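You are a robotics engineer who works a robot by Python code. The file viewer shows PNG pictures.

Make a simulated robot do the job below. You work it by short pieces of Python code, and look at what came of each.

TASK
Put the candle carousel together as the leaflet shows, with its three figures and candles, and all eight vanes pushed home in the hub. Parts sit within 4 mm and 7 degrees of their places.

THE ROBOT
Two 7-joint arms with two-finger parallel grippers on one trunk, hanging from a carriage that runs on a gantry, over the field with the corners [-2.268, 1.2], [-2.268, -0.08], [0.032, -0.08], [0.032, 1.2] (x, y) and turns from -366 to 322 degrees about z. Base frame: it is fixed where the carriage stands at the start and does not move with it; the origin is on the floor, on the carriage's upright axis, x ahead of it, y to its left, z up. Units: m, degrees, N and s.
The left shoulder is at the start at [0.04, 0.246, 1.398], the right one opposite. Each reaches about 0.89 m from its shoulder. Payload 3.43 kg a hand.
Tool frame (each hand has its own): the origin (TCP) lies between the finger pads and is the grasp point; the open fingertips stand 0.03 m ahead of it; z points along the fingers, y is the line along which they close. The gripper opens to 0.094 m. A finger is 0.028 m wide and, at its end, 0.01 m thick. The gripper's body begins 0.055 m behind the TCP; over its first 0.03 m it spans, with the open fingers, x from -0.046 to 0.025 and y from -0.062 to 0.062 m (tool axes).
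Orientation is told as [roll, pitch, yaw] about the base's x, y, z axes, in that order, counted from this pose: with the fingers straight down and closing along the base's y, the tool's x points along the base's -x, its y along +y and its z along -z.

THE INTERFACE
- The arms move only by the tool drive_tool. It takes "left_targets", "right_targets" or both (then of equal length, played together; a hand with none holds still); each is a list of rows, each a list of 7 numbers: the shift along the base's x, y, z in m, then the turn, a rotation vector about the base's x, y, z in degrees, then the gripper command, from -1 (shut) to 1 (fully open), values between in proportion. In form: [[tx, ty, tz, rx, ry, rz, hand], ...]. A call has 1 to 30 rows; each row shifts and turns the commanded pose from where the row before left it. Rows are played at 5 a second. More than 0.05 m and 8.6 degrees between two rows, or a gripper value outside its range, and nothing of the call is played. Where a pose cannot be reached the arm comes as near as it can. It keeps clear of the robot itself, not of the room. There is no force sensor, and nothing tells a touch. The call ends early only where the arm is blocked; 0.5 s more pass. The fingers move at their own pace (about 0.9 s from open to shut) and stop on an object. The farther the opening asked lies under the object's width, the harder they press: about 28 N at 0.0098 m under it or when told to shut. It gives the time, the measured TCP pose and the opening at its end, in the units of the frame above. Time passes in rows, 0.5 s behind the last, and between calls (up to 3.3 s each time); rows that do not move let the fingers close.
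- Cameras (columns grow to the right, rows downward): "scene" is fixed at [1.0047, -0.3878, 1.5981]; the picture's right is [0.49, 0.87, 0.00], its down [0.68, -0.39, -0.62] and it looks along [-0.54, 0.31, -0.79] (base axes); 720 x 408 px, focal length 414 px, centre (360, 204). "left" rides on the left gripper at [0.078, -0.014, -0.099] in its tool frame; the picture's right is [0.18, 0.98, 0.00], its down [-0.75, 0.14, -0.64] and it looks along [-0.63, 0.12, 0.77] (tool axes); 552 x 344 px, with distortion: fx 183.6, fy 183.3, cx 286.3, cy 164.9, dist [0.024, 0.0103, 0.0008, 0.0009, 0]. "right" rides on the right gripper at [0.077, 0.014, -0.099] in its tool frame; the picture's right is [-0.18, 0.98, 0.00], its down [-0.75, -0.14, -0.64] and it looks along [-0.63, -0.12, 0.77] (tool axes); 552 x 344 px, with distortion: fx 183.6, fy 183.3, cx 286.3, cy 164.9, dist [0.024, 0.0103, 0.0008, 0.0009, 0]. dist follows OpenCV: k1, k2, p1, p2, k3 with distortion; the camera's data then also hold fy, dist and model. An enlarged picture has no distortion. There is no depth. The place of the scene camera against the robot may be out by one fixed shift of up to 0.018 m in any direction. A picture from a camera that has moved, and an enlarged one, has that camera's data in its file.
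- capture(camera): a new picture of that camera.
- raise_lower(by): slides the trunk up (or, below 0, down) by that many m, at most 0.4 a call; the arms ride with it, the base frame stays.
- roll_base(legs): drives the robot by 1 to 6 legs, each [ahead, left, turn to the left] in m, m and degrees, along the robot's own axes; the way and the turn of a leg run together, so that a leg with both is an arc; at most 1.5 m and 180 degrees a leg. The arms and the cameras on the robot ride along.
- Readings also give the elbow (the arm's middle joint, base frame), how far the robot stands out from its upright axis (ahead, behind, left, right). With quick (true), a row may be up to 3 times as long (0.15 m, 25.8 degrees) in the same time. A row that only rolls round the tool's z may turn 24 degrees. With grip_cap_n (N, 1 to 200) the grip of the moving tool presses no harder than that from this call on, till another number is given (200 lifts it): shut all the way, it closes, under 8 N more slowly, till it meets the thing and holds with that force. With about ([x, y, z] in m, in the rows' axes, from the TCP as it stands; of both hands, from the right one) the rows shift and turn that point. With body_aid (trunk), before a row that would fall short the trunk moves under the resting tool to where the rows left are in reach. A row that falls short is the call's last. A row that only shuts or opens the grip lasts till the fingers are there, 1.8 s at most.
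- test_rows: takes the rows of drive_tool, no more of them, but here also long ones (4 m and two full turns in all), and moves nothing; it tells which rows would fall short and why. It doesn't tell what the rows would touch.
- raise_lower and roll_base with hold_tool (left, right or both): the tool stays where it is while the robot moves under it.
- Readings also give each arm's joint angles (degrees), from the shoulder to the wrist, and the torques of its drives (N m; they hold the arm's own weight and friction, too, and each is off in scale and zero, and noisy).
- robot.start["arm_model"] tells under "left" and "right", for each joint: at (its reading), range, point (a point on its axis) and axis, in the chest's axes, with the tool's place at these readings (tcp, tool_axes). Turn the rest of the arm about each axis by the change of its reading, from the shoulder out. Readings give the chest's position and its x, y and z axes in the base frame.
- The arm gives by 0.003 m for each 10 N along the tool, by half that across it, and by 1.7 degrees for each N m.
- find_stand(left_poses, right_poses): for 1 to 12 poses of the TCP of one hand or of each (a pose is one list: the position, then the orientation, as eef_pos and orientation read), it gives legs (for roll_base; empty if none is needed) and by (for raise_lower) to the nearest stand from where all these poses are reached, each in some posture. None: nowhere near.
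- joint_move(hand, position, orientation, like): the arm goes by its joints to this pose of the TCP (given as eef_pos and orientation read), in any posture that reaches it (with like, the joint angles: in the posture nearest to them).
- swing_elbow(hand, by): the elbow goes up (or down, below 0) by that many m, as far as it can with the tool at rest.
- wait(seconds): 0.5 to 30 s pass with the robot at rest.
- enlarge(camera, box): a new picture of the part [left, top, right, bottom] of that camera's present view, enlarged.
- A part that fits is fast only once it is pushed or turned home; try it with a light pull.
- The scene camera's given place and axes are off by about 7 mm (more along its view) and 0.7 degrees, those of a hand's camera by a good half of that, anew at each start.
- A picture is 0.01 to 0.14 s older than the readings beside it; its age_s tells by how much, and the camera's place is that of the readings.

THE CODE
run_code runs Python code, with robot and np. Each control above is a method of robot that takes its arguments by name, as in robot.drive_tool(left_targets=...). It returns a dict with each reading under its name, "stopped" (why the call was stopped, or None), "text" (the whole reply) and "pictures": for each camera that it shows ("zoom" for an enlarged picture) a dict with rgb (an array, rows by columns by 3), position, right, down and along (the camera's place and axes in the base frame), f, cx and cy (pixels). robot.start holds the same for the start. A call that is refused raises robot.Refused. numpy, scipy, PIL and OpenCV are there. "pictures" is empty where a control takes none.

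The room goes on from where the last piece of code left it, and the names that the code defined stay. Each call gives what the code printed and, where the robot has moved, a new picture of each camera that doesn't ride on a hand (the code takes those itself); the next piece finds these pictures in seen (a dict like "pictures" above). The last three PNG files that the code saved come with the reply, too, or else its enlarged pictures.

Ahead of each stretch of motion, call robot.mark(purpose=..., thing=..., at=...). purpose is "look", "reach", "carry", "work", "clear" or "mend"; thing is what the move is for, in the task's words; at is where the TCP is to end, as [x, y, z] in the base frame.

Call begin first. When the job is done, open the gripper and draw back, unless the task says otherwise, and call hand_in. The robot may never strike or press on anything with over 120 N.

Request:
begin()

```text
The code runs in /workdir/runs/start0.
clock: 0.0
left_eef_pos: [0.4609, 0.0486, 1.0166]
left_orientation: [0.1, -0.1, 0.0]
left_opening: 0.0938
left_joint angles: [14.8, -6.8, -24.4, 98.8, 0.2, -115.1, 25.1]
left_joint torques: [11.82, -5.89, 1.21, 8.02, 0.13, -0.21, 0.13]
left_elbow: [0.153, 0.1932, 1.0801]
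right_eef_pos: [0.463, -0.4052, 0.9914]
right_orientation: [0.1, 0.1, 0.0]
right_opening: 0.094
right_joint angles: [54.3, 59.3, -64.2, 88.7, -83.6, -17.2, 114.4]
right_joint torques: [17.11, 3.37, 12.84, 1.92, 0.1, -0.08, -0.4]
right_elbow: [0.2063, -0.5227, 1.297]
trunk travel left (down, up): [-0.551, 0.23]
robot x, y, heading: [0.0012, -0.0023, 0.1]
stands out: [0.528, 0.094, 0.31, 0.599]
chest position: [-0.0001, -0.0003, 1.3974]
chest axes: [[1.0, 0.0, 0.0], [0.0, 1.0, 0.0], [0.0, 0.0, 1.0]]
at 0 s; pictures: scene
```

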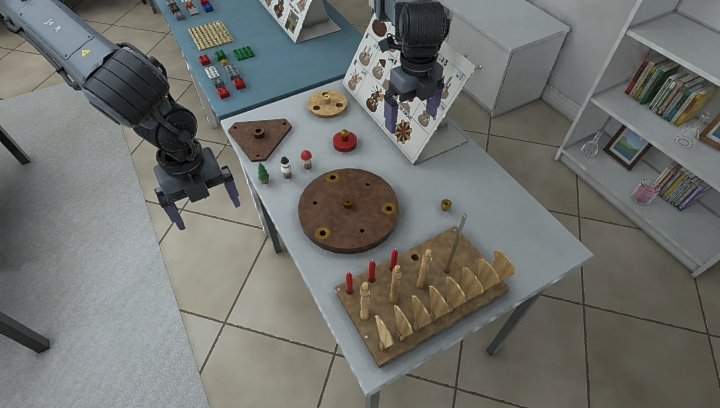

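```python
from PIL import Image
import cv2
print(robot.start.keys())
print({k:v for k,v in robot.start['pictures']['scene'].items() if k!='rgb'})
def save(p,name):
    Image.fromarray(p['rgb']).save(name)
r=robot.enlarge(camera='scene',box=[335,10,485,170]); print(r['text']); save(r['pictures']['zoom'],'leaflet.png'); print(r['pictures']['zoom']['rgb'].shape)
r=robot.capture(camera='left'); save(r['pictures']['left'],'l.png')
r=robot.capture(camera='right'); save(r['pictures']['right'],'r.png')
print(robot.start['arm_model'])
```

```text
dict_keys(['stopped', 'text', 'clock', 'left_eef_pos', 'left_orientation', 'left_opening', 'left_joint angles', 'left_joint torques', 'left_elbow', 'right_eef_pos', 'right_orientation', 'right_opening', 'right_joint angles', 'right_joint torques', 'right_elbow', 'trunk travel left (down, up)', 'robot x, y, heading', 'stands out', 'chest position', 'chest axes', 'pictures', 'arm_model'])
{'position': array([ 1.0047, -0.3878,  1.5981]), 'right': array([0.4949, 0.8689, 0.    ]), 'down': array([ 0.6842, -0.3897, -0.6164]), 'along': array([-0.5356,  0.3051, -0.7874]), 'f': 413.9, 'cx': 360.0, 'cy': 204.0, 'age_s': 0.082}
2.55 times; it has an f, cx and cy of its own
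(408, 720, 3)
{'left': {'at': [14.76, -6.78, -24.39, 98.84, 0.15, -115.05, 25.11], 'range': [[-66.0, 170.0], [-23.0, 147.0], [-147.0, 147.0], [2.0, 144.0], [-84.0, 84.0], [-115.0, 115.0], [-172.0, 172.0]], 'point': [[0.04, 0.1732, 0.0], [0.04, 0.2462, 0.0], [0.0657, 0.2342, -0.0976], [0.1528, 0.1933, -0.3166], [0.3967, 0.0782, -0.2251], [0.4608, 0.0481, -0.192], [0.4608, 0.0481, -0.247]], 'axis': [[0.0, -1.0, 0.0], [0.967, 0.0, 0.2547], [-0.2529, 0.1181, 0.9602], [-0.4267, -0.9044, -0.0012], [-0.3834, 0.1797, 0.9059], [-0.4245, -0.9054, 0.0], [-0.0001, 0.0, 1.0]], 'slides': [False, False, False, False, False, False, False], 'tcp': [0.4608, 0.0481, -0.382], 'tool_axes': [[-1.0, 0.0001, -0.0001], [0.0001, 1.0, 0.0], [0.0001, 0.0, -1.0]]}, 'right': {'at': [54.31, 59.34, -64.22, 88.74, -83.65, -17.22, 114.36], 'range': [[-66.0, 170.0], [-23.0, 147.0], [-147.0, 147.0], [2.0, 144.0], [-84.0, 84.0], [-115.0, 115.0], [-172.0, 172.0]], 'point': [[0.04, -0.1732, 0.0], [0.04, -0.2462, 0.0], [0.0821, -0.3336, -0.0302], [0.2079, -0.5233, -0.1039], [0.4727, -0.4259, -0.1429], [0.4632, -0.4048, -0.2175], [0.4632, -0.4049, -0.2725]], 'axis': [[0.0, -1.0, 0.0], [-0.5834, 0.0, -0.8122], [0.4142, -0.8602, -0.2975], [0.2215, -0.2218, 0.9496], [0.3947, -0.8701, -0.2953], [0.9107, 0.413, 0.0005], [0.0008, -0.0006, -1.0]], 'slides': [False, False, False, False, False, False, False], 'tcp': [0.4633, -0.4049, -0.4075], 'tool_axes': [[-1.0, -0.0006, -0.0008], [-0.0006, 1.0, -0.0006], [0.0008, -0.0006, -1.0]]}}
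at 0 s; pictures: leaflet.png, l.png, r.png
```

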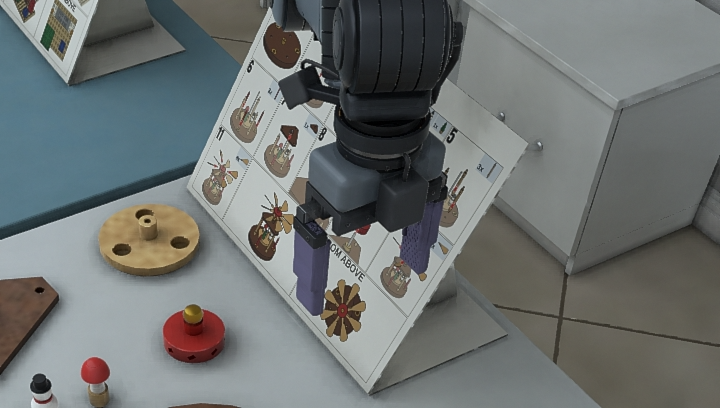

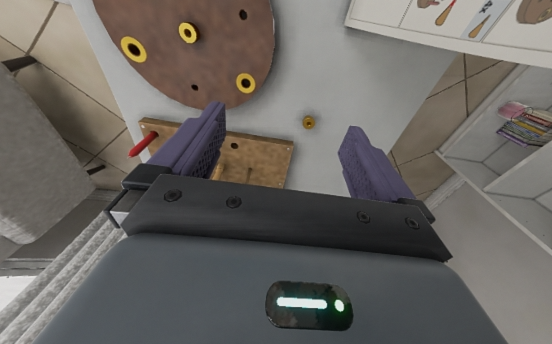

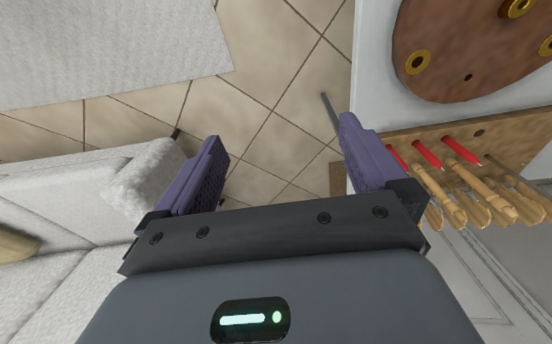

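```python
def zoom(cam,box,name):
    r=robot.enlarge(camera=cam,box=box); p=r['pictures']['zoom']; save(p,name); return p
Z={}
Z['a']=zoom('scene',[220,85,380,190],'a.png')
Z['b']=zoom('scene',[280,155,470,262],'b.png')
Z['c']=zoom('scene',[320,205,530,370],'c.png')
```

```text
at 0 s; pictures: a.png, b.png, c.png
```

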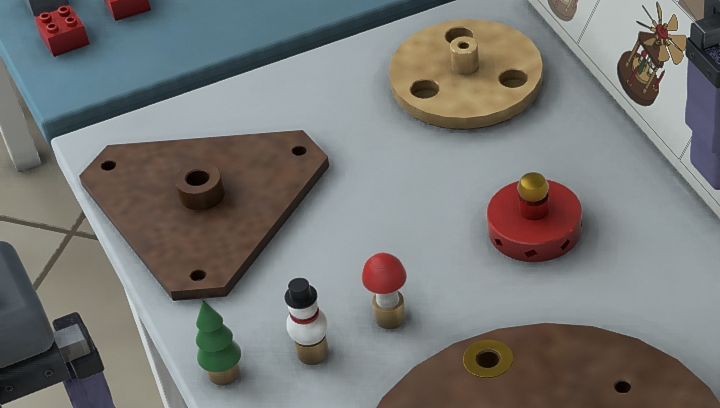

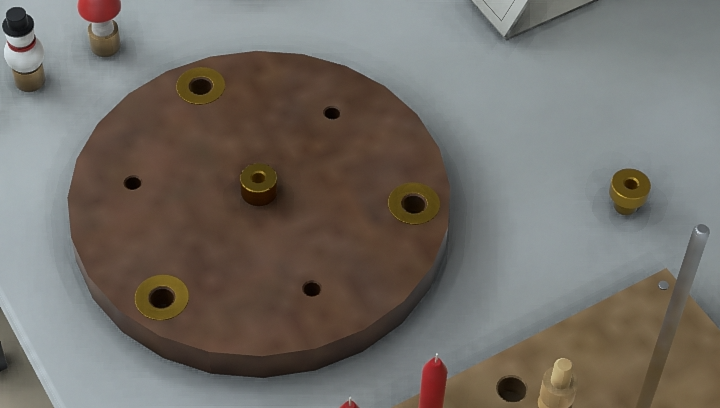

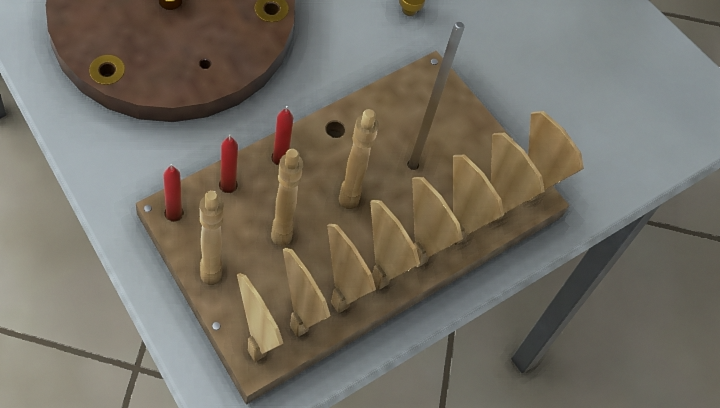

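```python
Z['d']=zoom('scene',[340,15,430,83],'a.png')
Z['e']=zoom('scene',[340,65,430,133],'b.png')
Z['f']=zoom('scene',[380,50,480,165],'c.png')
```

```text
at 0 s; pictures: a.png, b.png, c.png
```

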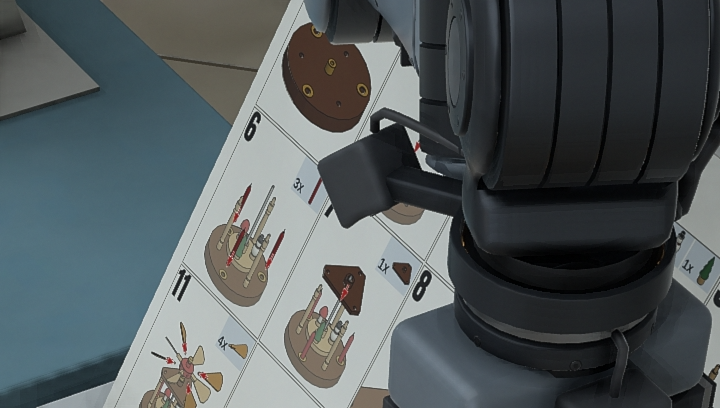

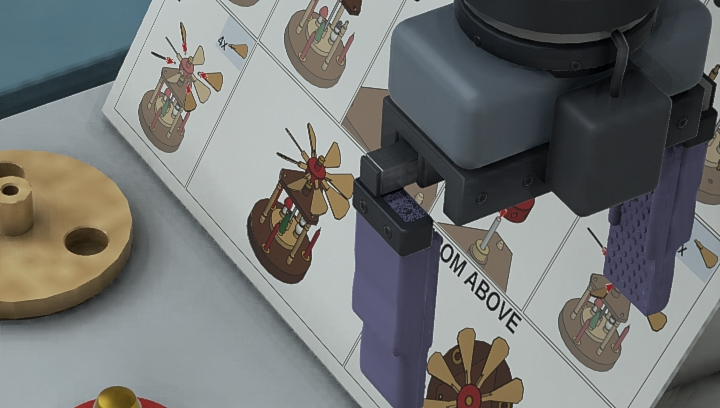

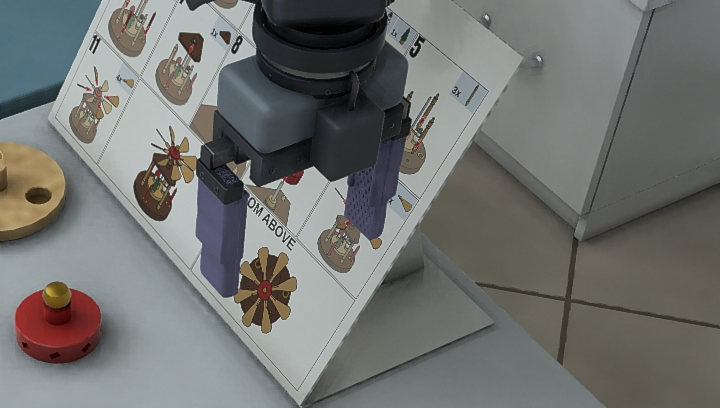

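```python
Z['l1']=zoom('left',[90,0,330,150],'a.png')
Z['l2']=zoom('left',[330,0,552,138],'b.png')
Z['r1']=zoom('right',[340,0,552,240],'c.png')
for k in ['l1','l2','r1']: print({a:v for a,v in Z[k].items() if a!='rgb'}, Z[k]['rgb'].shape)
```

```text
{'position': array([0.3833, 0.0342, 1.1151]), 'right': array([-1.852e-01,  9.827e-01,  5.000e-04]), 'down': array([0.7542, 0.1419, 0.6412]), 'along': array([ 0.63  ,  0.1191, -0.7674]), 'f': 434.1, 'cx': 448.6, 'cy': 380.8, 'age_s': 0.044} (347, 552, 3)
{'position': array([0.3833, 0.0342, 1.1151]), 'right': array([-1.852e-01,  9.827e-01,  5.000e-04]), 'down': array([0.7542, 0.1419, 0.6412]), 'along': array([ 0.63  ,  0.1191, -0.7674]), 'f': 468.3, 'cx': -91.8, 'cy': 410.9, 'age_s': 0.044} (347, 552, 3)
{'position': array([ 0.3854, -0.3911,  1.0908]), 'right': array([ 1.823e-01,  9.832e-01, -9.000e-04]), 'down': array([ 0.753 , -0.139 ,  0.6433]), 'along': array([ 0.6324, -0.1179, -0.7656]), 'f': 270.1, 'cx': 141.0, 'cy': 236.7, 'age_s': 0.03} (347, 552, 3)
at 0 s; pictures: a.png, b.png, c.png
```

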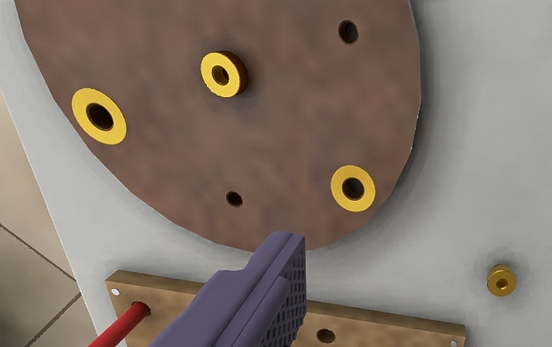

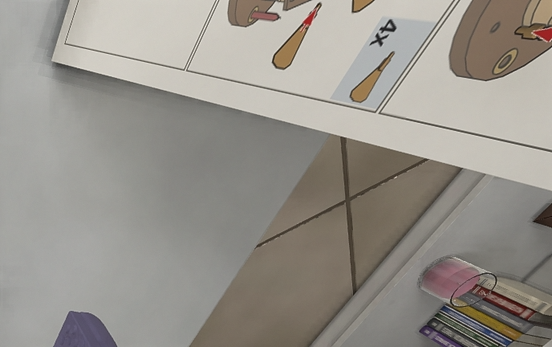

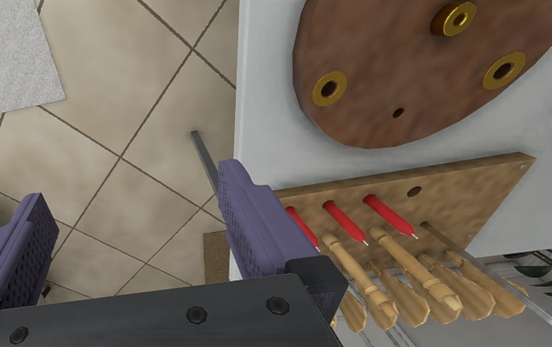

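```python
np.set_printoptions(precision=4,suppress=True,linewidth=150)
def ray(p,u,v):
    if 'dist' in p and p['dist'] is not None:
        K=np.array([[p['f'],0,p['cx']],[0,p.get('fy',p['f']),p['cy']],[0,0,1]])
        x,y=cv2.undistortPoints(np.array([[[u,v]]],float),K,np.array(p['dist'],float))[0,0]
    else:
        x=(u-p['cx'])/p['f']; y=(v-p['cy'])/p['f']
    d=np.array(p['right'])*x+np.array(p['down'])*y+np.array(p['along'])
    return np.array(p['position'],float),d/np.linalg.norm(d)
def onz(p,u,v,z):
    o,d=ray(p,u,v); return o+d*(z-o[2])/d[2]
def tri(*obs):
    A=np.zeros((3,3));b=np.zeros(3);R=[]
    for p,u,v in obs:
        o,d=ray(p,u,v);M=np.eye(3)-np.outer(d,d);A+=M;b+=M@o;R.append((o,M))
    X=np.linalg.solve(A,b)
    return X,np.array([np.linalg.norm(M@(X-o)) for o,M in R])*1000
def proj(p,X):
    d=np.array(X,float)-np.array(p['position']); z=d@p['along']
    return np.stack([p['cx']+p['f']*(d@p['right'])/z,p['cy']+p['f']*(d@p['down'])/z],-1)
print('bearing',tri((Z['b'],258.5,177.5),(Z['l1'],220,74),(Z['r1'],458,19)))
print('cupA',tri((Z['b'],161.5,297),(Z['l1'],99.5,116),(Z['r1'],329.5,89)))
print('cupB',tri((Z['b'],413.5,203),(Z['l1'],353,188),(Z['r1'],504.5,70)))
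print('hole',tri((Z['b'],311.5,289),(Z['l1'],234,199),(Z['r1'],398,112.5)))
print('hole2',tri((Z['b'],331.5,113),(Z['l1'],348,31.5)))
print('rackhole',tri((Z['b'],511,388),(Z['l1'],326,336),(Z['r1'],414.5,191.5)))
print('bush',tri((Z['b'],631,183),(Z['l1'],501.5,283)))
print('hand only')
print('bearing',tri((Z['l1'],220,74),(Z['r1'],458,19)))
print('cupA',tri((Z['l1'],99.5,116),(Z['r1'],329.5,89)))
print('cupB',tri((Z['l1'],353,188),(Z['r1'],504.5,70)))
print('hole',tri((Z['l1'],234,199),(Z['r1'],398,112.5)))
print('rackhole',tri((Z['l1'],326,336),(Z['r1'],414.5,191.5)))
```

```text
bearing (array([ 0.4376, -0.1027,  0.7822]), array([10.6105,  1.4701, 11.4446]))
cupA (array([ 0.4805, -0.1957,  0.7683]), array([ 8.7546,  3.0071, 10.367 ]))
cupB (array([ 0.4961, -0.0187,  0.7671]), array([10.5543,  1.6973, 10.9521]))
hole (array([ 0.5215, -0.1107,  0.7666]), array([ 9.6758,  2.034 , 10.7587]))
hole2 (array([ 0.4012, -0.023 ,  0.7804]), array([1.168, 1.168]))
rackhole (array([ 0.6422, -0.0401,  0.7619]), array([10.0237,  2.3947, 10.8286]))
bush (array([0.5494, 0.1168, 0.7749]), array([5.688, 5.688]))
hand only
bearing (array([ 0.4414, -0.1064,  0.7716]), array([3.3733, 3.3733]))
cupA (array([ 0.4852, -0.1999,  0.7582]), array([3.5454, 3.5454]))
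cupB (array([ 0.501 , -0.0207,  0.7561]), array([2.9889, 2.9889]))
hole (array([ 0.5271, -0.114 ,  0.7559]), array([2.9415, 2.9415]))
rackhole (array([ 0.6509, -0.0419,  0.7505]), array([2.6894, 2.6894]))
at 0 s; pictures: none, as the robot has not moved
```

```python
from scipy.spatial.transform import Rotation as Rot
from PIL import ImageDraw
R0=np.diag([-1.,1,-1])
def Rtool(o): return Rot.from_euler('xyz',o,degrees=True).as_matrix()@R0
S0=robot.start
def pose(r,h): return np.array(r[h+'_eef_pos'],float),Rtool(r[h+'_orientation'])
def draw(p,pts,name,lines=None,col=(255,255,0),scale=1):
    im=Image.fromarray(p['rgb']); 
    if scale!=1: im=im.resize((im.width*scale,im.height*scale),Image.LANCZOS)
    d=ImageDraw.Draw(im)
    for X in pts:
        u,v=(proj(p,X)+0.5)*scale-0.5; d.line([u-3,v,u+3,v],fill=col); d.line([u,v-3,u,v+3],fill=col)
    for L in (lines or []):
        uv=(proj(p,np.array(L))+0.5)*scale-0.5; d.line([tuple(a) for a in uv],fill=col)
    im.save(name)
def tips(P,R,op):
    L=[]
    for s in (1,-1):
        L.append([P+R@np.array(a) for a in [(0.014,s*op/2,0.03),(-0.014,s*op/2,0.03),(-0.014,s*(op/2+0.01),0.03),(0.014,s*(op/2+0.01),0.03),(0.014,s*op/2,0.03),(0.014,s*op/2,-0.02)]])
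    return L
Z['g']=zoom('scene',[140,160,260,235],'a.png')
Z['h']=zoom('scene',[360,70,480,140],'b.png')
draw(Z['g'],[],'a.png',tips(*pose(S0,'right'),0.094))
draw(Z['h'],[],'b.png',tips(*pose(S0,'left'),0.094))
Z['i']=zoom('left',[120,80,440,240],'c.png')
draw(Z['i'],[],'c.png',tips(*pose(S0,'left'),0.094))
print(S0['left_eef_pos'],S0['left_orientation'])
print({a:v for a,v in r['pictures']['right'].items() if a!='rgb'})
```

```text
[0.4609, 0.0486, 1.0166] [0.1, -0.1, 0.0]
{'position': array([ 0.3854, -0.3911,  1.0908]), 'right': array([ 0.1823,  0.9832, -0.0009]), 'down': array([ 0.753 , -0.139 ,  0.6433]), 'along': array([ 0.6324, -0.1179, -0.7656]), 'f': 183.6, 'cx': 286.3, 'cy': 164.9, 'fy': 183.3, 'dist': array([0.024 , 0.0103, 0.0008, 0.0009, 0.    ]), 'model': 'radial', 'age_s': 0.03}
at 0 s; pictures: a.png, b.png, c.png
```

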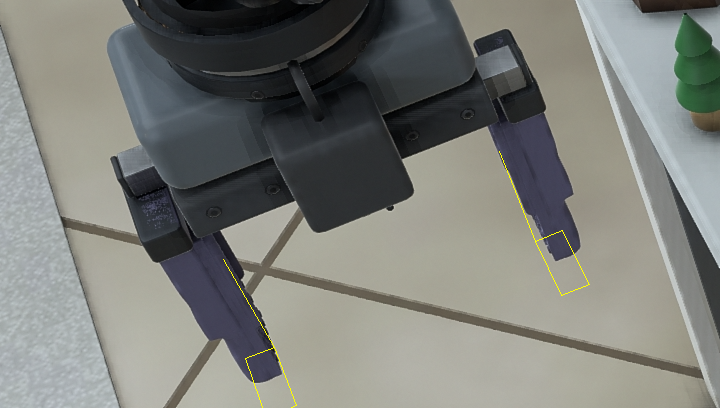

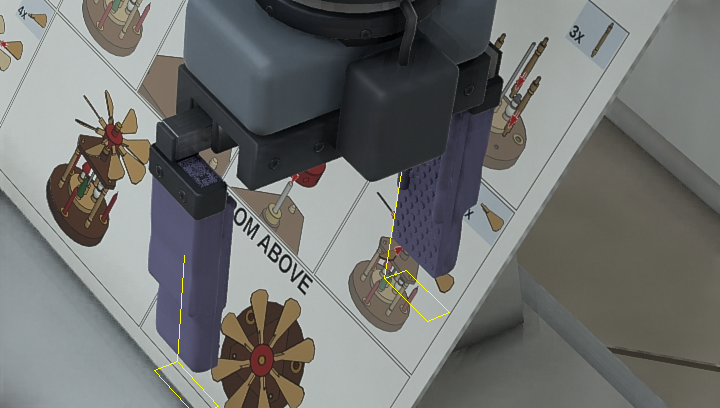

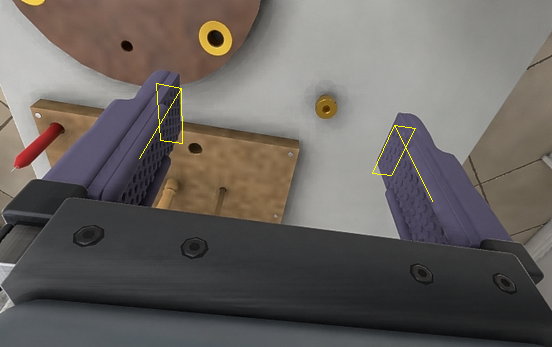

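```python
def big(cam,box,k=6):
    W,H=(720,408) if cam=='scene' else (552,344)
    tw,th=W/k,H/k
    l,t,rr,b=box
    ov=0.92 if cam=='scene' else 0.8
    nx=max(1,int(np.ceil((rr-l-tw)/(tw*ov)))+1); ny=max(1,int(np.ceil((b-t-th)/(th*ov)))+1)
    xs=np.linspace(l,max(l,rr-tw),nx); ys=np.linspace(t,max(t,b-th),ny)
    T=[]
    for y in ys:
        for x in xs:
            x=min(x,W-tw); y=min(y,H-th)
            T.append(robot.enlarge(camera=cam,box=[int(round(x)),int(round(y)),int(round(x+tw)),int(round(y+th))])['pictures']['zoom'])
    f=(413.9 if cam=='scene' else 183.6)*k
    x0=min(-p['cx']/p['f'] for p in T); x1=max((p['rgb'].shape[1]-p['cx'])/p['f'] for p in T)
    y0=min(-p['cy']/p['f'] for p in T); y1=max((p['rgb'].shape[0]-p['cy'])/p['f'] for p in T)
    w,h=int((x1-x0)*f),int((y1-y0)*f); cx,cy=-x0*f,-y0*f
    acc=np.zeros((h,w,3),np.float32); wt=np.zeros((h,w),np.float32)
    for p in T:
        s=f/p['f']; M=np.array([[s,0,cx-s*p['cx']],[0,s,cy-s*p['cy']]])
        hh,ww=p['rgb'].shape[:2]
        m=np.minimum(np.minimum(np.arange(ww)+1,ww-np.arange(ww))[None,:],np.minimum(np.arange(hh)+1,hh-np.arange(hh))[:,None]).astype(np.float32)
        m=np.clip(m-2,0.001,20)
        mm=cv2.warpAffine(m,M,(w,h),flags=cv2.INTER_LINEAR)
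        acc+=cv2.warpAffine(p['rgb'].astype(np.float32),M,(w,h),flags=cv2.INTER_CUBIC,borderMode=cv2.BORDER_REPLICATE)*mm[...,None]; wt+=mm
    q={a:T[0][a] for a in ('position','right','down','along')}
    q.update(rgb=np.clip(acc/np.maximum(wt,1e-6)[...,None],0,255).astype(np.uint8),f=f,cx=cx,cy=cy,cam=cam)
    return q
def crop(p,box,s=1):
    l,t,rr,b=[int(round(a)) for a in box]
    im=np.array(Image.fromarray(p['rgb']).crop((l,t,rr,b)))
    if s!=1: im=cv2.resize(im,None,fx=s,fy=s,interpolation=cv2.INTER_CUBIC if s>1 else cv2.INTER_AREA)
    q=dict(p); q.update(rgb=im,f=p['f']*s,cx=(p['cx']-l+0.5)*s-0.5,cy=(p['cy']-t+0.5)*s-0.5); return q
import time
t0=time.time()
V={}
V['s0']=big('scene',[130,10,600,400]); print(time.time()-t0,V['s0']['rgb'].shape)
V['l0']=big('left',[40,0,480,260],4); print(time.time()-t0,V['l0']['rgb'].shape)
V['r0']=big('right',[120,0,552,260],4); print(time.time()-t0,V['r0']['rgb'].shape)
save(V['s0'],'a.png');save(V['l0'],'b.png');save(V['r0'],'c.png')
```

```text
42.549590826034546 (2339, 2819, 3)
53.76316261291504 (1030, 1707, 3)
64.63876724243164 (1032, 1669, 3)
at 0 s; pictures: b.png, c.png
```

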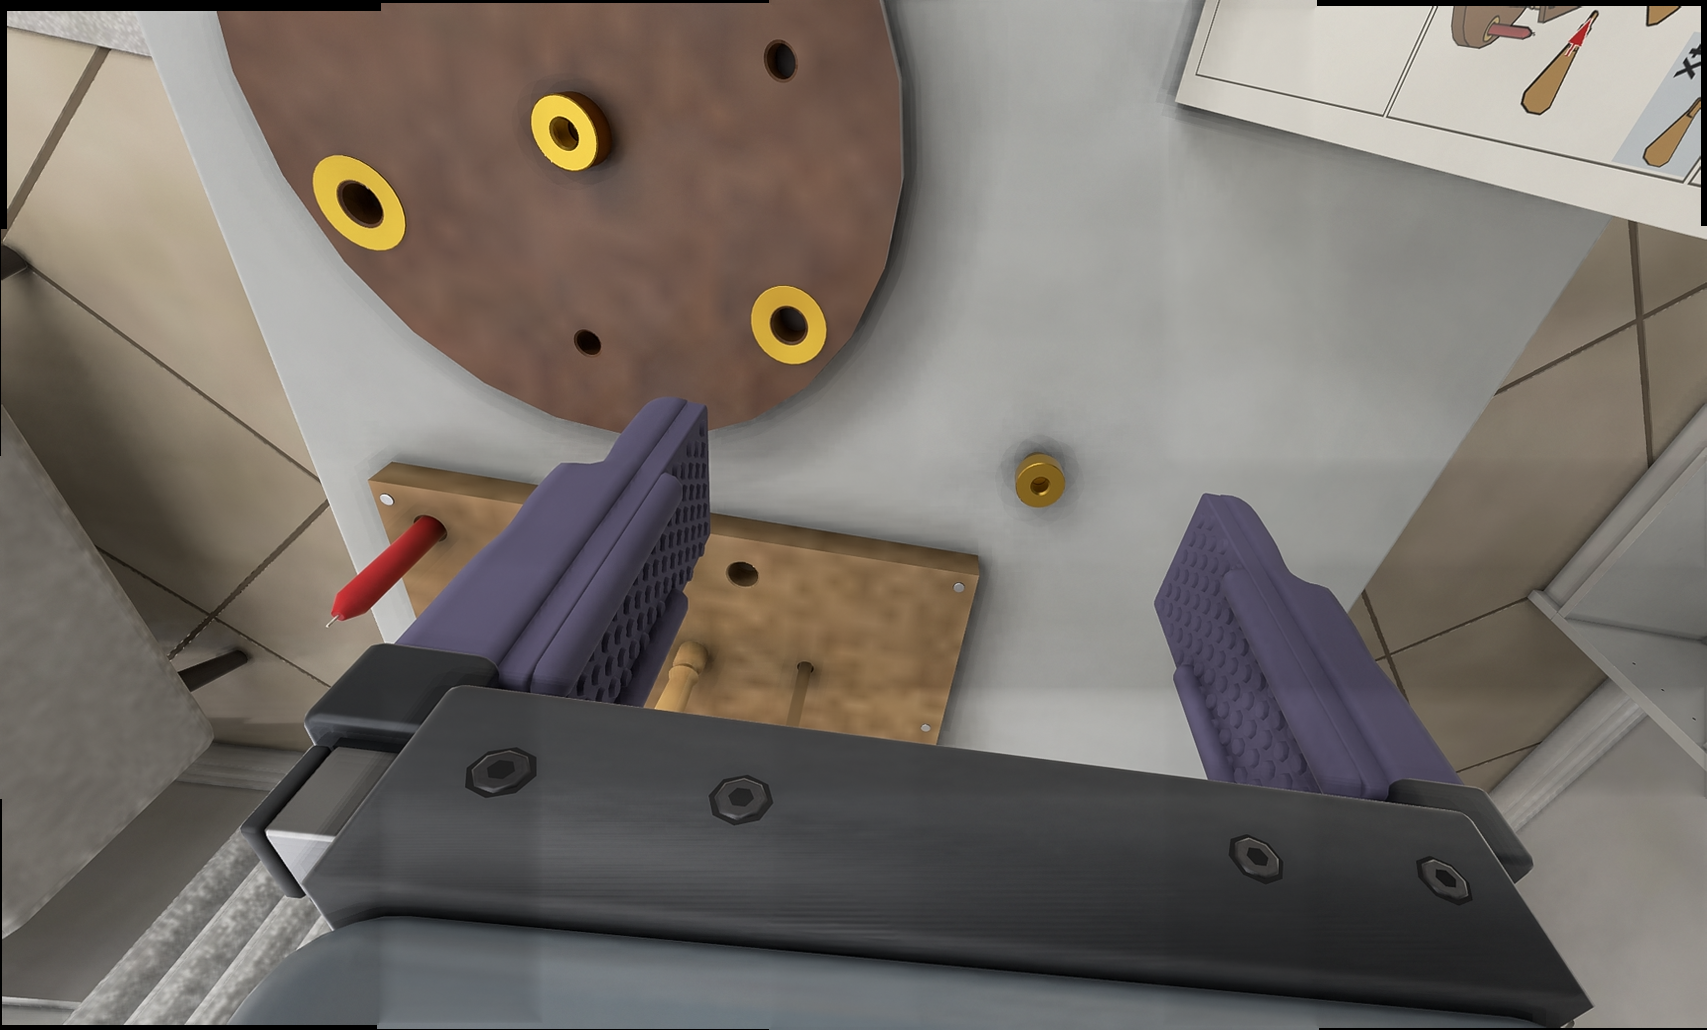

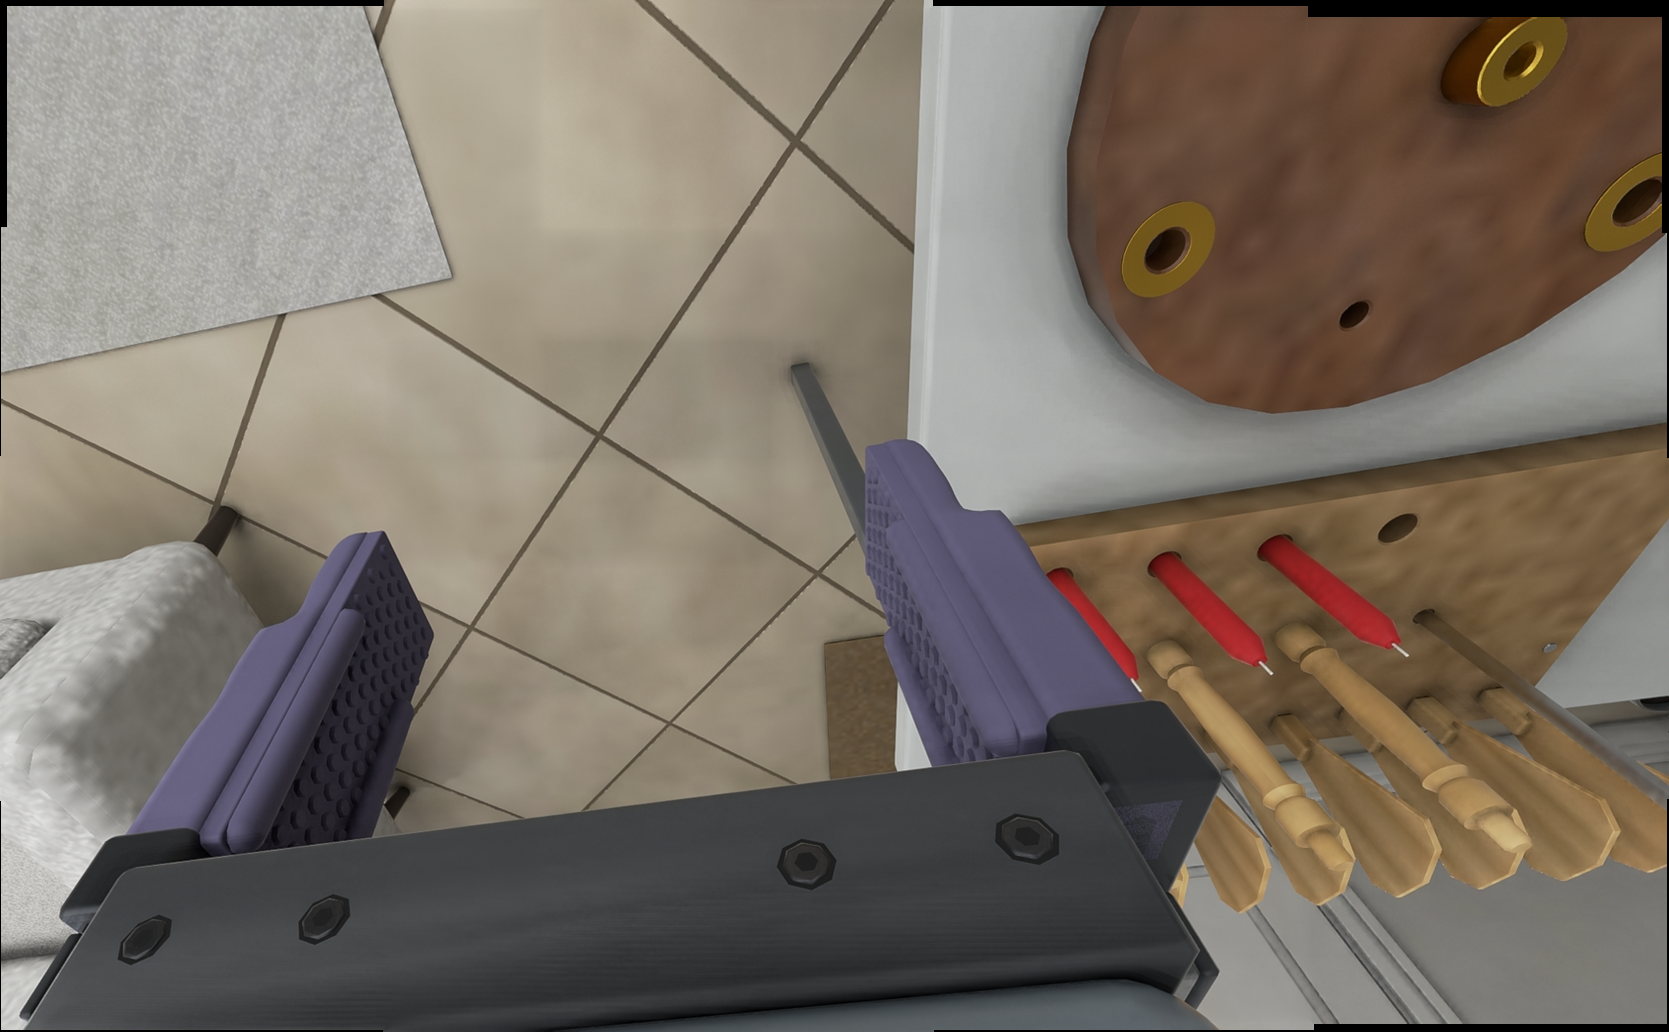

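```python
save(crop(V['s0'],[1180,1180,2400,2200],1.4),'a.png')
save(crop(V['s0'],[560,440,1480,1120],1.8),'b.png')
save(crop(V['s0'],[1250,0,2120,960],1.4),'c.png')
```

```text
at 0 s; pictures: a.png, b.png, c.png
```

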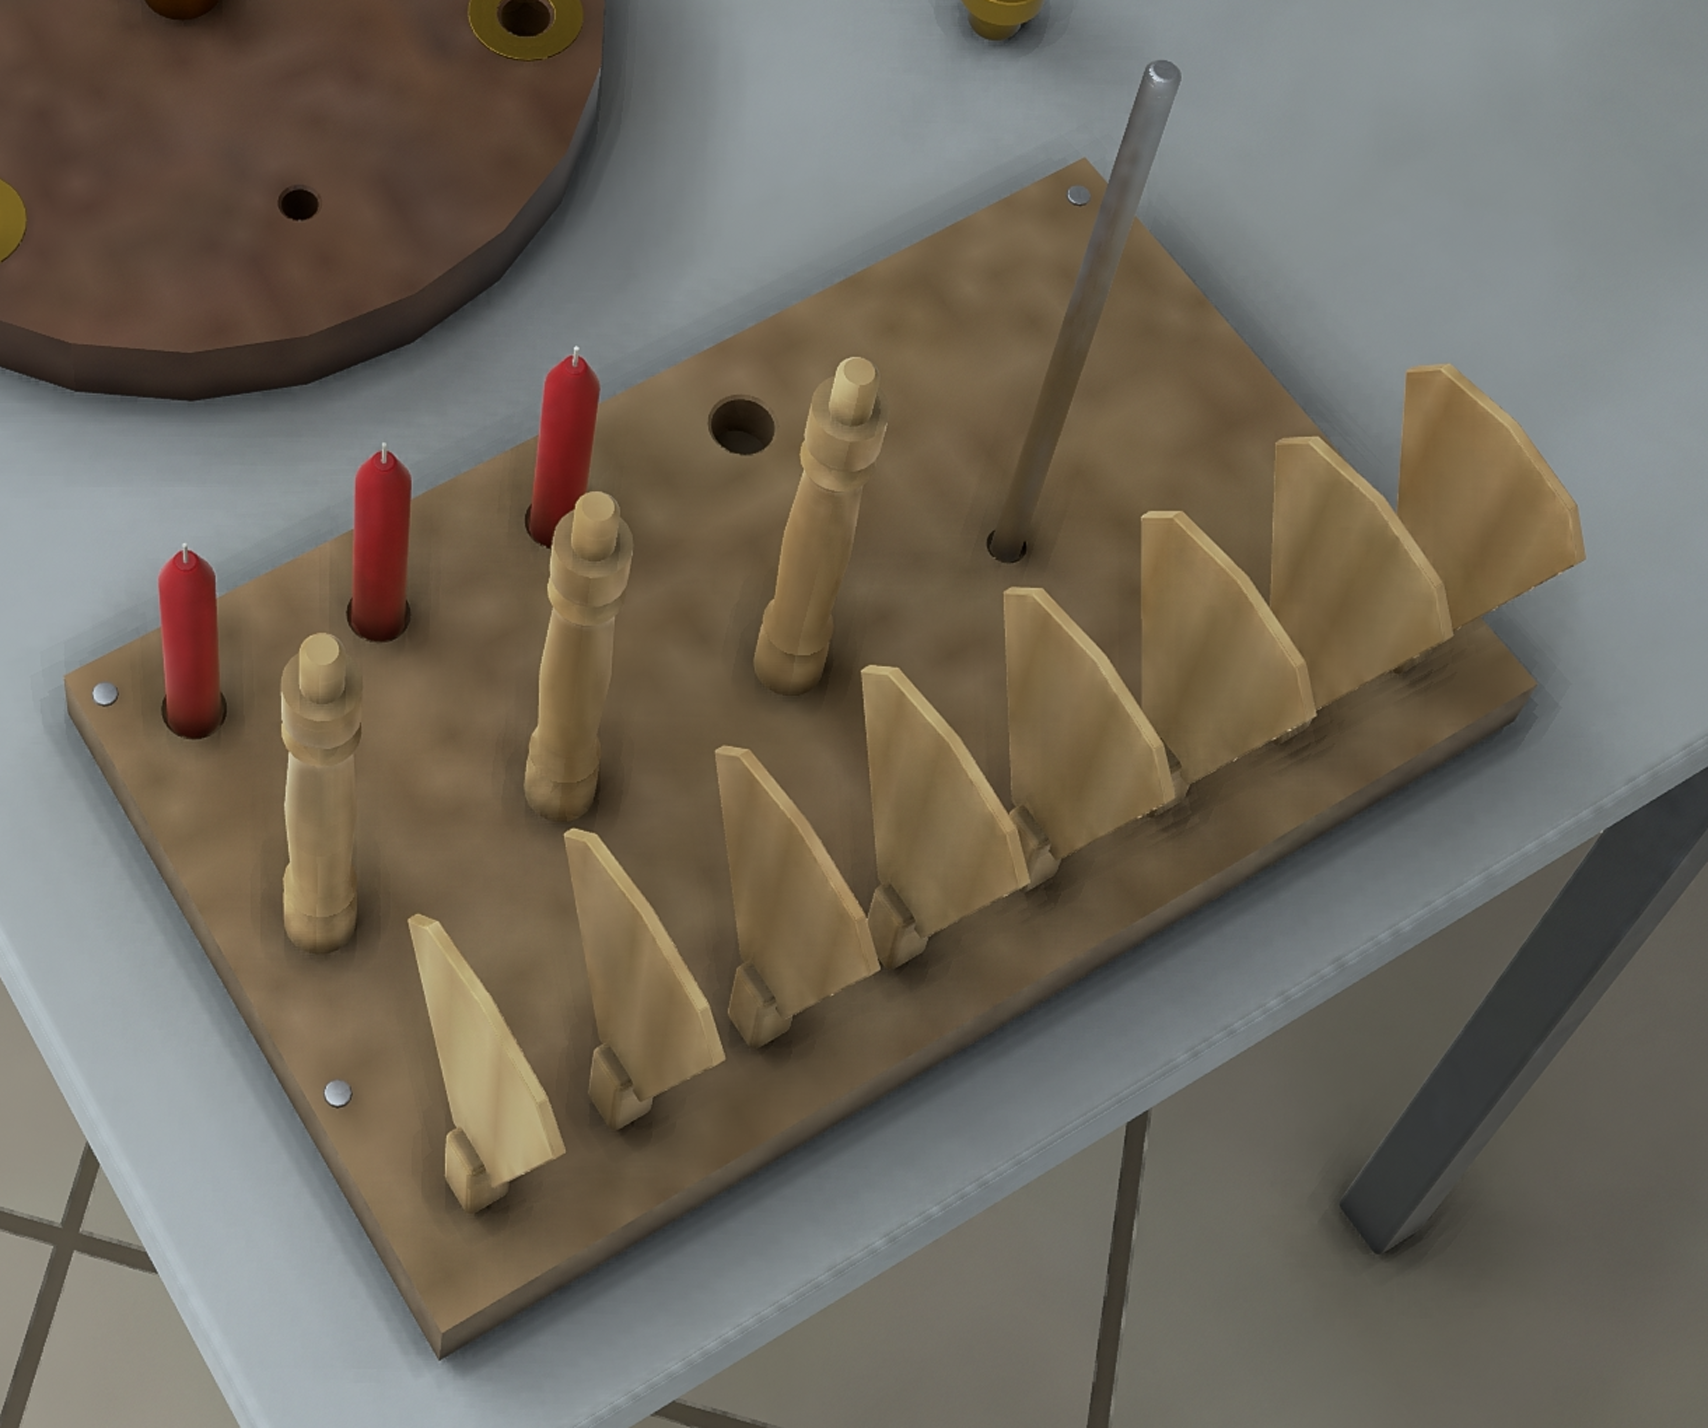

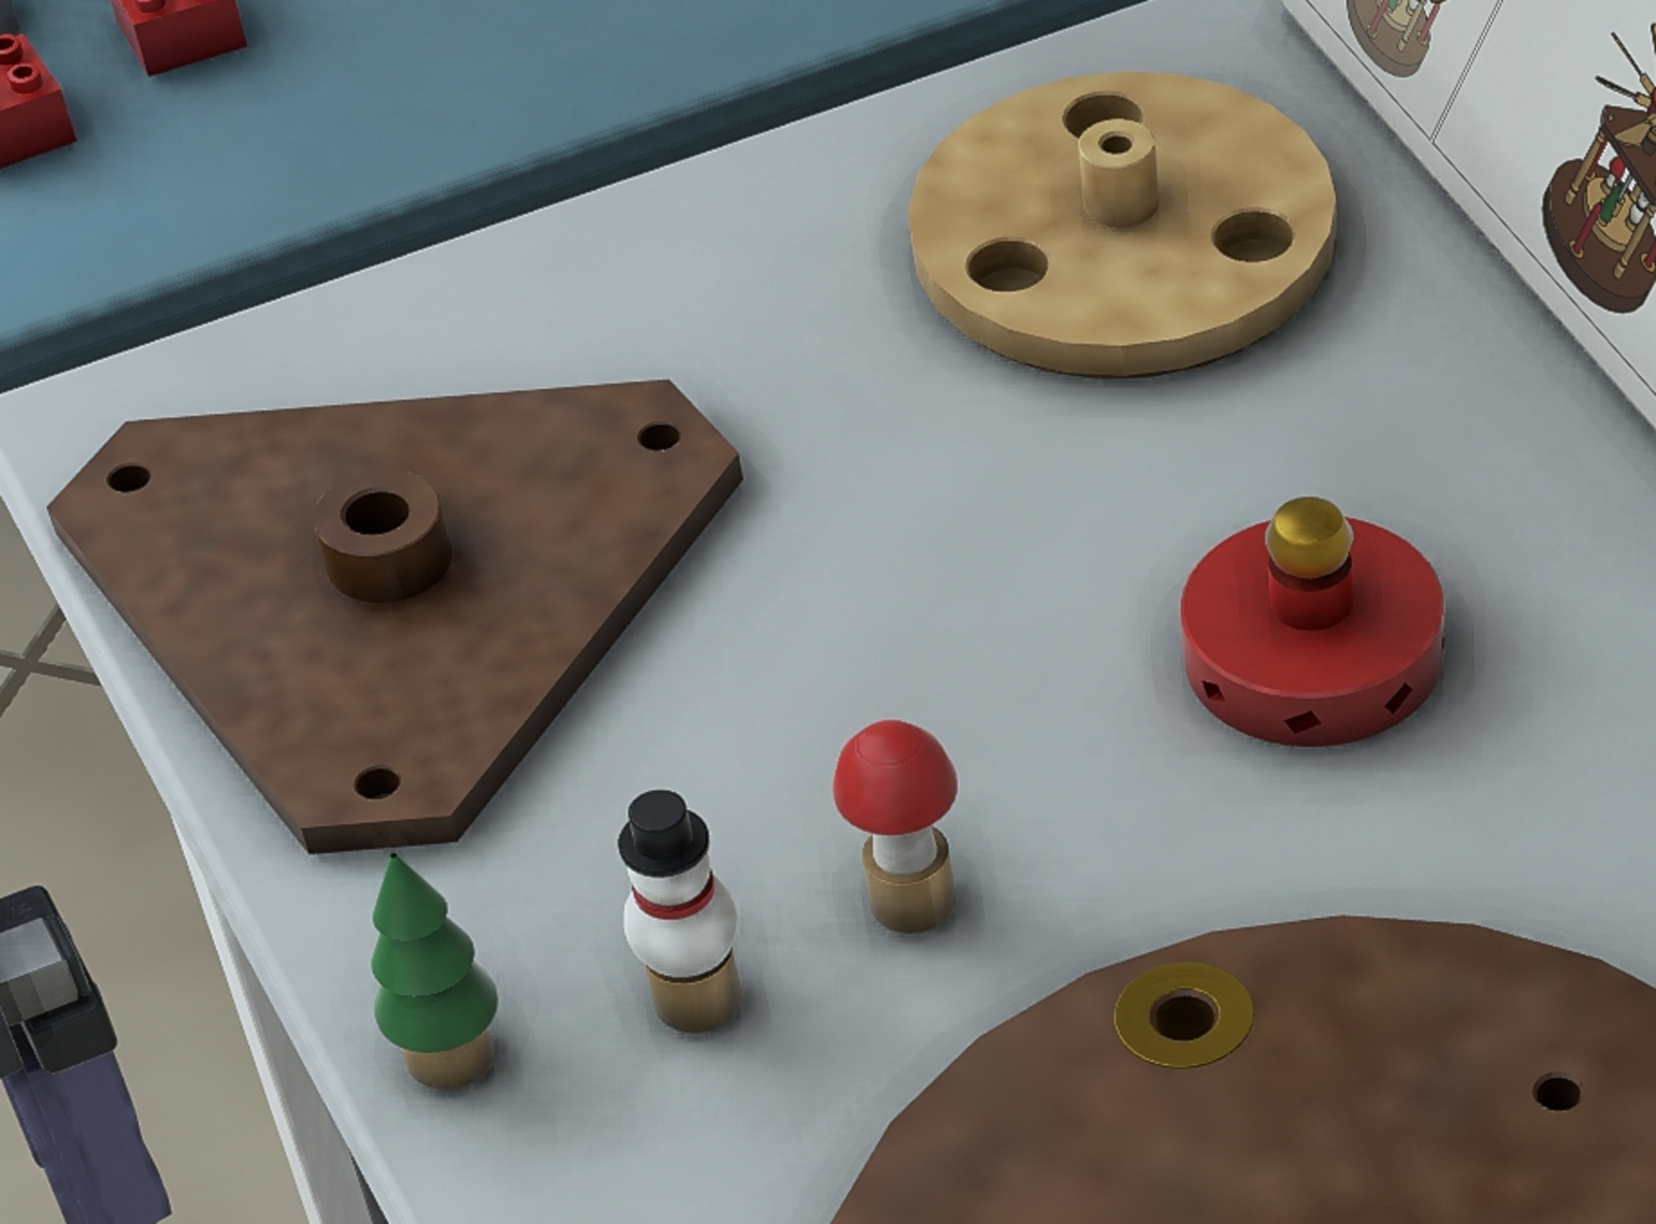

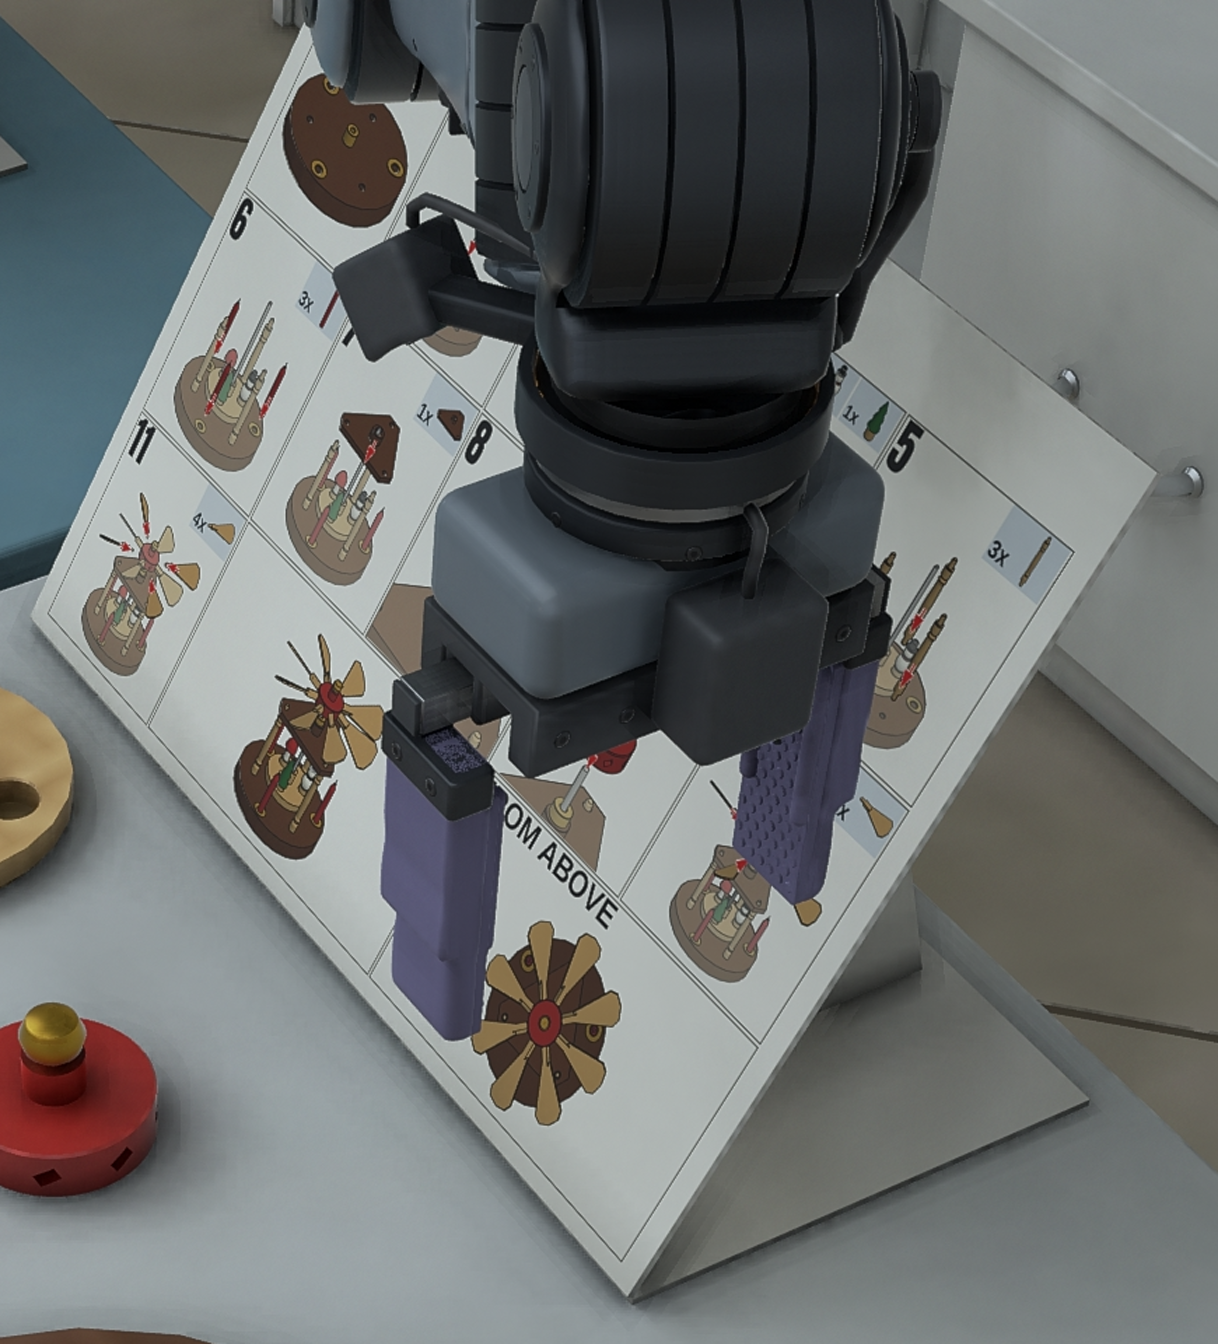

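```python
from scipy.optimize import least_squares
from scipy.ndimage import map_coordinates, gaussian_filter
def sample(p,X,sig=0.7):
    key='_g%.1f'%sig
    if key not in p or p[key].shape[:2]!=p['rgb'].shape[:2]: p[key]=gaussian_filter(p['rgb'].astype(np.float32),(sig,sig,0))
    uv=proj(p,X)
    return np.stack([map_coordinates(p[key][...,c],[uv[...,1],uv[...,0]],order=1,mode='nearest') for c in range(3)],-1)
def crop(p,box,s=1):
    l,t,rr,b=[int(round(a)) for a in box]
    im=np.array(Image.fromarray(p['rgb']).crop((l,t,rr,b)))
    if s!=1: im=cv2.resize(im,None,fx=s,fy=s,interpolation=cv2.INTER_CUBIC if s>1 else cv2.INTER_AREA)
    q={k:v for k,v in p.items() if not k.startswith('_')}; q.update(rgb=im,f=p['f']*s,cx=(p['cx']-l+0.5)*s-0.5,cy=(p['cy']-t+0.5)*s-0.5); return q
def ortho(p,c,half,res=0.0002,ex=(0,1,0),ey=(1,0,0),half2=None):
    a=np.arange(-half,half,res); b=np.arange(-(half2 or half),(half2 or half),res); A,B=np.meshgrid(a,b)
    X=np.array(c)+A[...,None]*np.array(ex)+B[...,None]*np.array(ey)
    return np.clip(sample(p,X,0.0),0,255).astype(np.uint8)
def fitcirc(p,c,r,band=0.0015,arc=(0,360),it=3,fixr=False):
    c=np.array(c,float).copy()
    th=np.radians(np.linspace(arc[0],arc[1],72,endpoint=False)); D=np.stack([np.cos(th),np.sin(th),0*th],-1)
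    for k in range(it):
        s=np.linspace(-band,band,61)
        I=sample(p,c+(r+s)[None,:,None]*D[:,None,:])
        G=np.linalg.norm(np.gradient(I,axis=1),axis=2); G=gaussian_filter(G,(0,1.5))
        j=G[:,2:-2].argmax(1)+2; E=c+(r+s[j])[:,None]*D
        f=lambda x:(np.linalg.norm(E[:,:2]-x[:2],axis=1)-(r if fixr else x[2]))*1e3
        o=least_squares(f,[c[0],c[1],r],loss='cauchy',f_scale=0.15,x_scale=1e-3); c[:2]=o.x[:2]; r=r if fixr else o.x[2]; band=max(band*0.7,0.0006)
    return c,r,float(np.median(abs(o.fun)))
def circ(c,r,n=48,ax=None):
    th=np.linspace(0,2*np.pi,n); 
    if ax is None: e1,e2=np.array([1.,0,0]),np.array([0,1.,0])
    else:
        ax=np.array(ax,float); ax/=np.linalg.norm(ax); e1=np.cross(ax,[0,1,0] if abs(ax[1])<0.9 else [1,0,0]); e1/=np.linalg.norm(e1); e2=np.cross(ax,e1)
    return np.array(c)+r*(np.cos(th)[:,None]*e1+np.sin(th)[:,None]*e2)
def s0px(x,y): return (x-130)*6,(y-10)*6
def z2(pz,u,v,pb):
    o,d=ray(pz,u,v); return proj(pb,o+d)
OBS=[]
def addcirc(view,name,uv,z,r,band=0.002,arc=(0,360)):
    p=V[view]; c,rr,e=fitcirc(p,onz(p,uv[0],uv[1],z),r,band,arc)
    u=proj(p,c); OBS[:]=[o for o in OBS if (o[0],o[1])!=(view,name)]; OBS.append((view,name,u[0],u[1],0.5)); print(view,name,c,'r %.2f e %.2f'%(rr*1e3,e),u); return c,rr
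def addpt(view,name,uv,s=1.5):
    OBS[:]=[o for o in OBS if (o[0],o[1])!=(view,name)]; OBS.append((view,name,uv[0],uv[1],s))
zb=0.77
for n,uv,z,r in [('bear',(258.5,177.5),0.785,0.011),('cupA',(161.5,297),zb,0.015),('cupB',(413.5,203),zb,0.015),('cupC',(200.5,86),zb,0.015),('hA',(311.5,289),zb,0.005),('hB',(331.5,113),zb,0.005),('hC',(132,183),zb,0.005),('rh',(511,388),0.765,0.008),('bush',(630,183),0.77,0.012)]:
    addcirc('s0',n,z2(Z['b'],*uv,V['s0']),z,r)
for n,uv,z,r in [('bear',(565,133),0.785,0.011),('cupA',(360,203),zb,0.015),('cupB',(789,325),zb,0.015),('hA',(588,342),zb,0.005),('hB',(780,60),zb,0.005),('rh',(742,573),0.765,0.008),('bush',(1040,485),0.77,0.012)]:
    addcirc('l0',n,uv,z,r)
for n,uv,z,r in [('bear',(1522,60),0.785,0.011),('cupA',(1168,249),zb,0.015),('cupB',(1638,202),zb,0.015),('hA',(1354,314),zb,0.005),('rh',(1397,528),0.765,0.008)]:
    addcirc('r0',n,uv,z,r)
save(crop(V['s0'],[100,880,720,1380],2.4),'a.png')
save(crop(V['s0'],[1480,380,1950,800],3),'b.png')
```

```text
s0 bear [ 0.4299 -0.0948  0.785 ] r 12.23 e 0.08 [1308.534  1148.9563]
s0 cupA [ 0.4737 -0.1892  0.77  ] r 17.16 e 0.05 [1155.2938 1337.7207]
s0 cupB [ 0.4895 -0.0097  0.77  ] r 17.28 e 0.13 [1554.9416 1189.219 ]
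s0 cupC [ 0.3261 -0.0846  0.77  ] r 17.00 e 0.11 [1217.6206 1002.4857]
s0 hA [ 0.5161 -0.1032  0.77  ] r 5.37 e 0.09 [1393.5469 1325.8935]
s0 hB [ 0.3948 -0.0174  0.77  ] r 5.33 e 0.07 [1425.4616 1047.4841]
s0 hC [ 0.3821 -0.1649  0.77  ] r 5.34 e 0.08 [1110.1142 1158.2682]
s0 rh [ 0.6381 -0.032   0.765 ] r 8.80 e 0.08 [1710.066  1484.4663]
s0 bush [0.5474 0.1261 0.77  ] r 12.75 e 0.10 [1899.0104 1157.6254]
l0 bear [ 0.4365 -0.1007  0.785 ] r 11.35 e 0.04 [563.5889 133.3612]
l0 cupA [ 0.4789 -0.1919  0.77  ] r 16.62 e 0.05 [359.137 204.028]
l0 cupB [ 0.4941 -0.0185  0.77  ] r 16.62 e 0.04 [788.2821 325.7044]
l0 hA [ 0.5181 -0.1079  0.77  ] r 5.64 e 0.14 [586.9299 341.9928]
l0 hB [ 0.4013 -0.0261  0.77  ] r 5.71 e 0.15 [779.1246  59.8951]
l0 rh [ 0.6366 -0.0387  0.765 ] r 8.49 e 0.11 [742.5792 573.7372]
l0 bush [0.5489 0.1125 0.77  ] r 12.68 e 0.08 [1039.8814  485.067 ]
r0 bear [ 0.4429 -0.1167  0.785 ] r 11.68 e 0.06 [1520.9955   60.8837]
r0 cupA [ 0.4854 -0.2066  0.77  ] r 16.64 e 0.06 [1167.114   250.7218]
r0 cupB [ 0.5005 -0.0362  0.77  ] r 16.07 e 0.15 [1638.9444  202.7471]
r0 hA [ 0.5243 -0.1251  0.77  ] r 5.08 e 0.06 [1353.6996  314.5338]
r0 rh [ 0.6422 -0.0566  0.765 ] r 8.28 e 0.12 [1397.1056  528.1227]
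at 0 s; pictures: a.png, b.png
```

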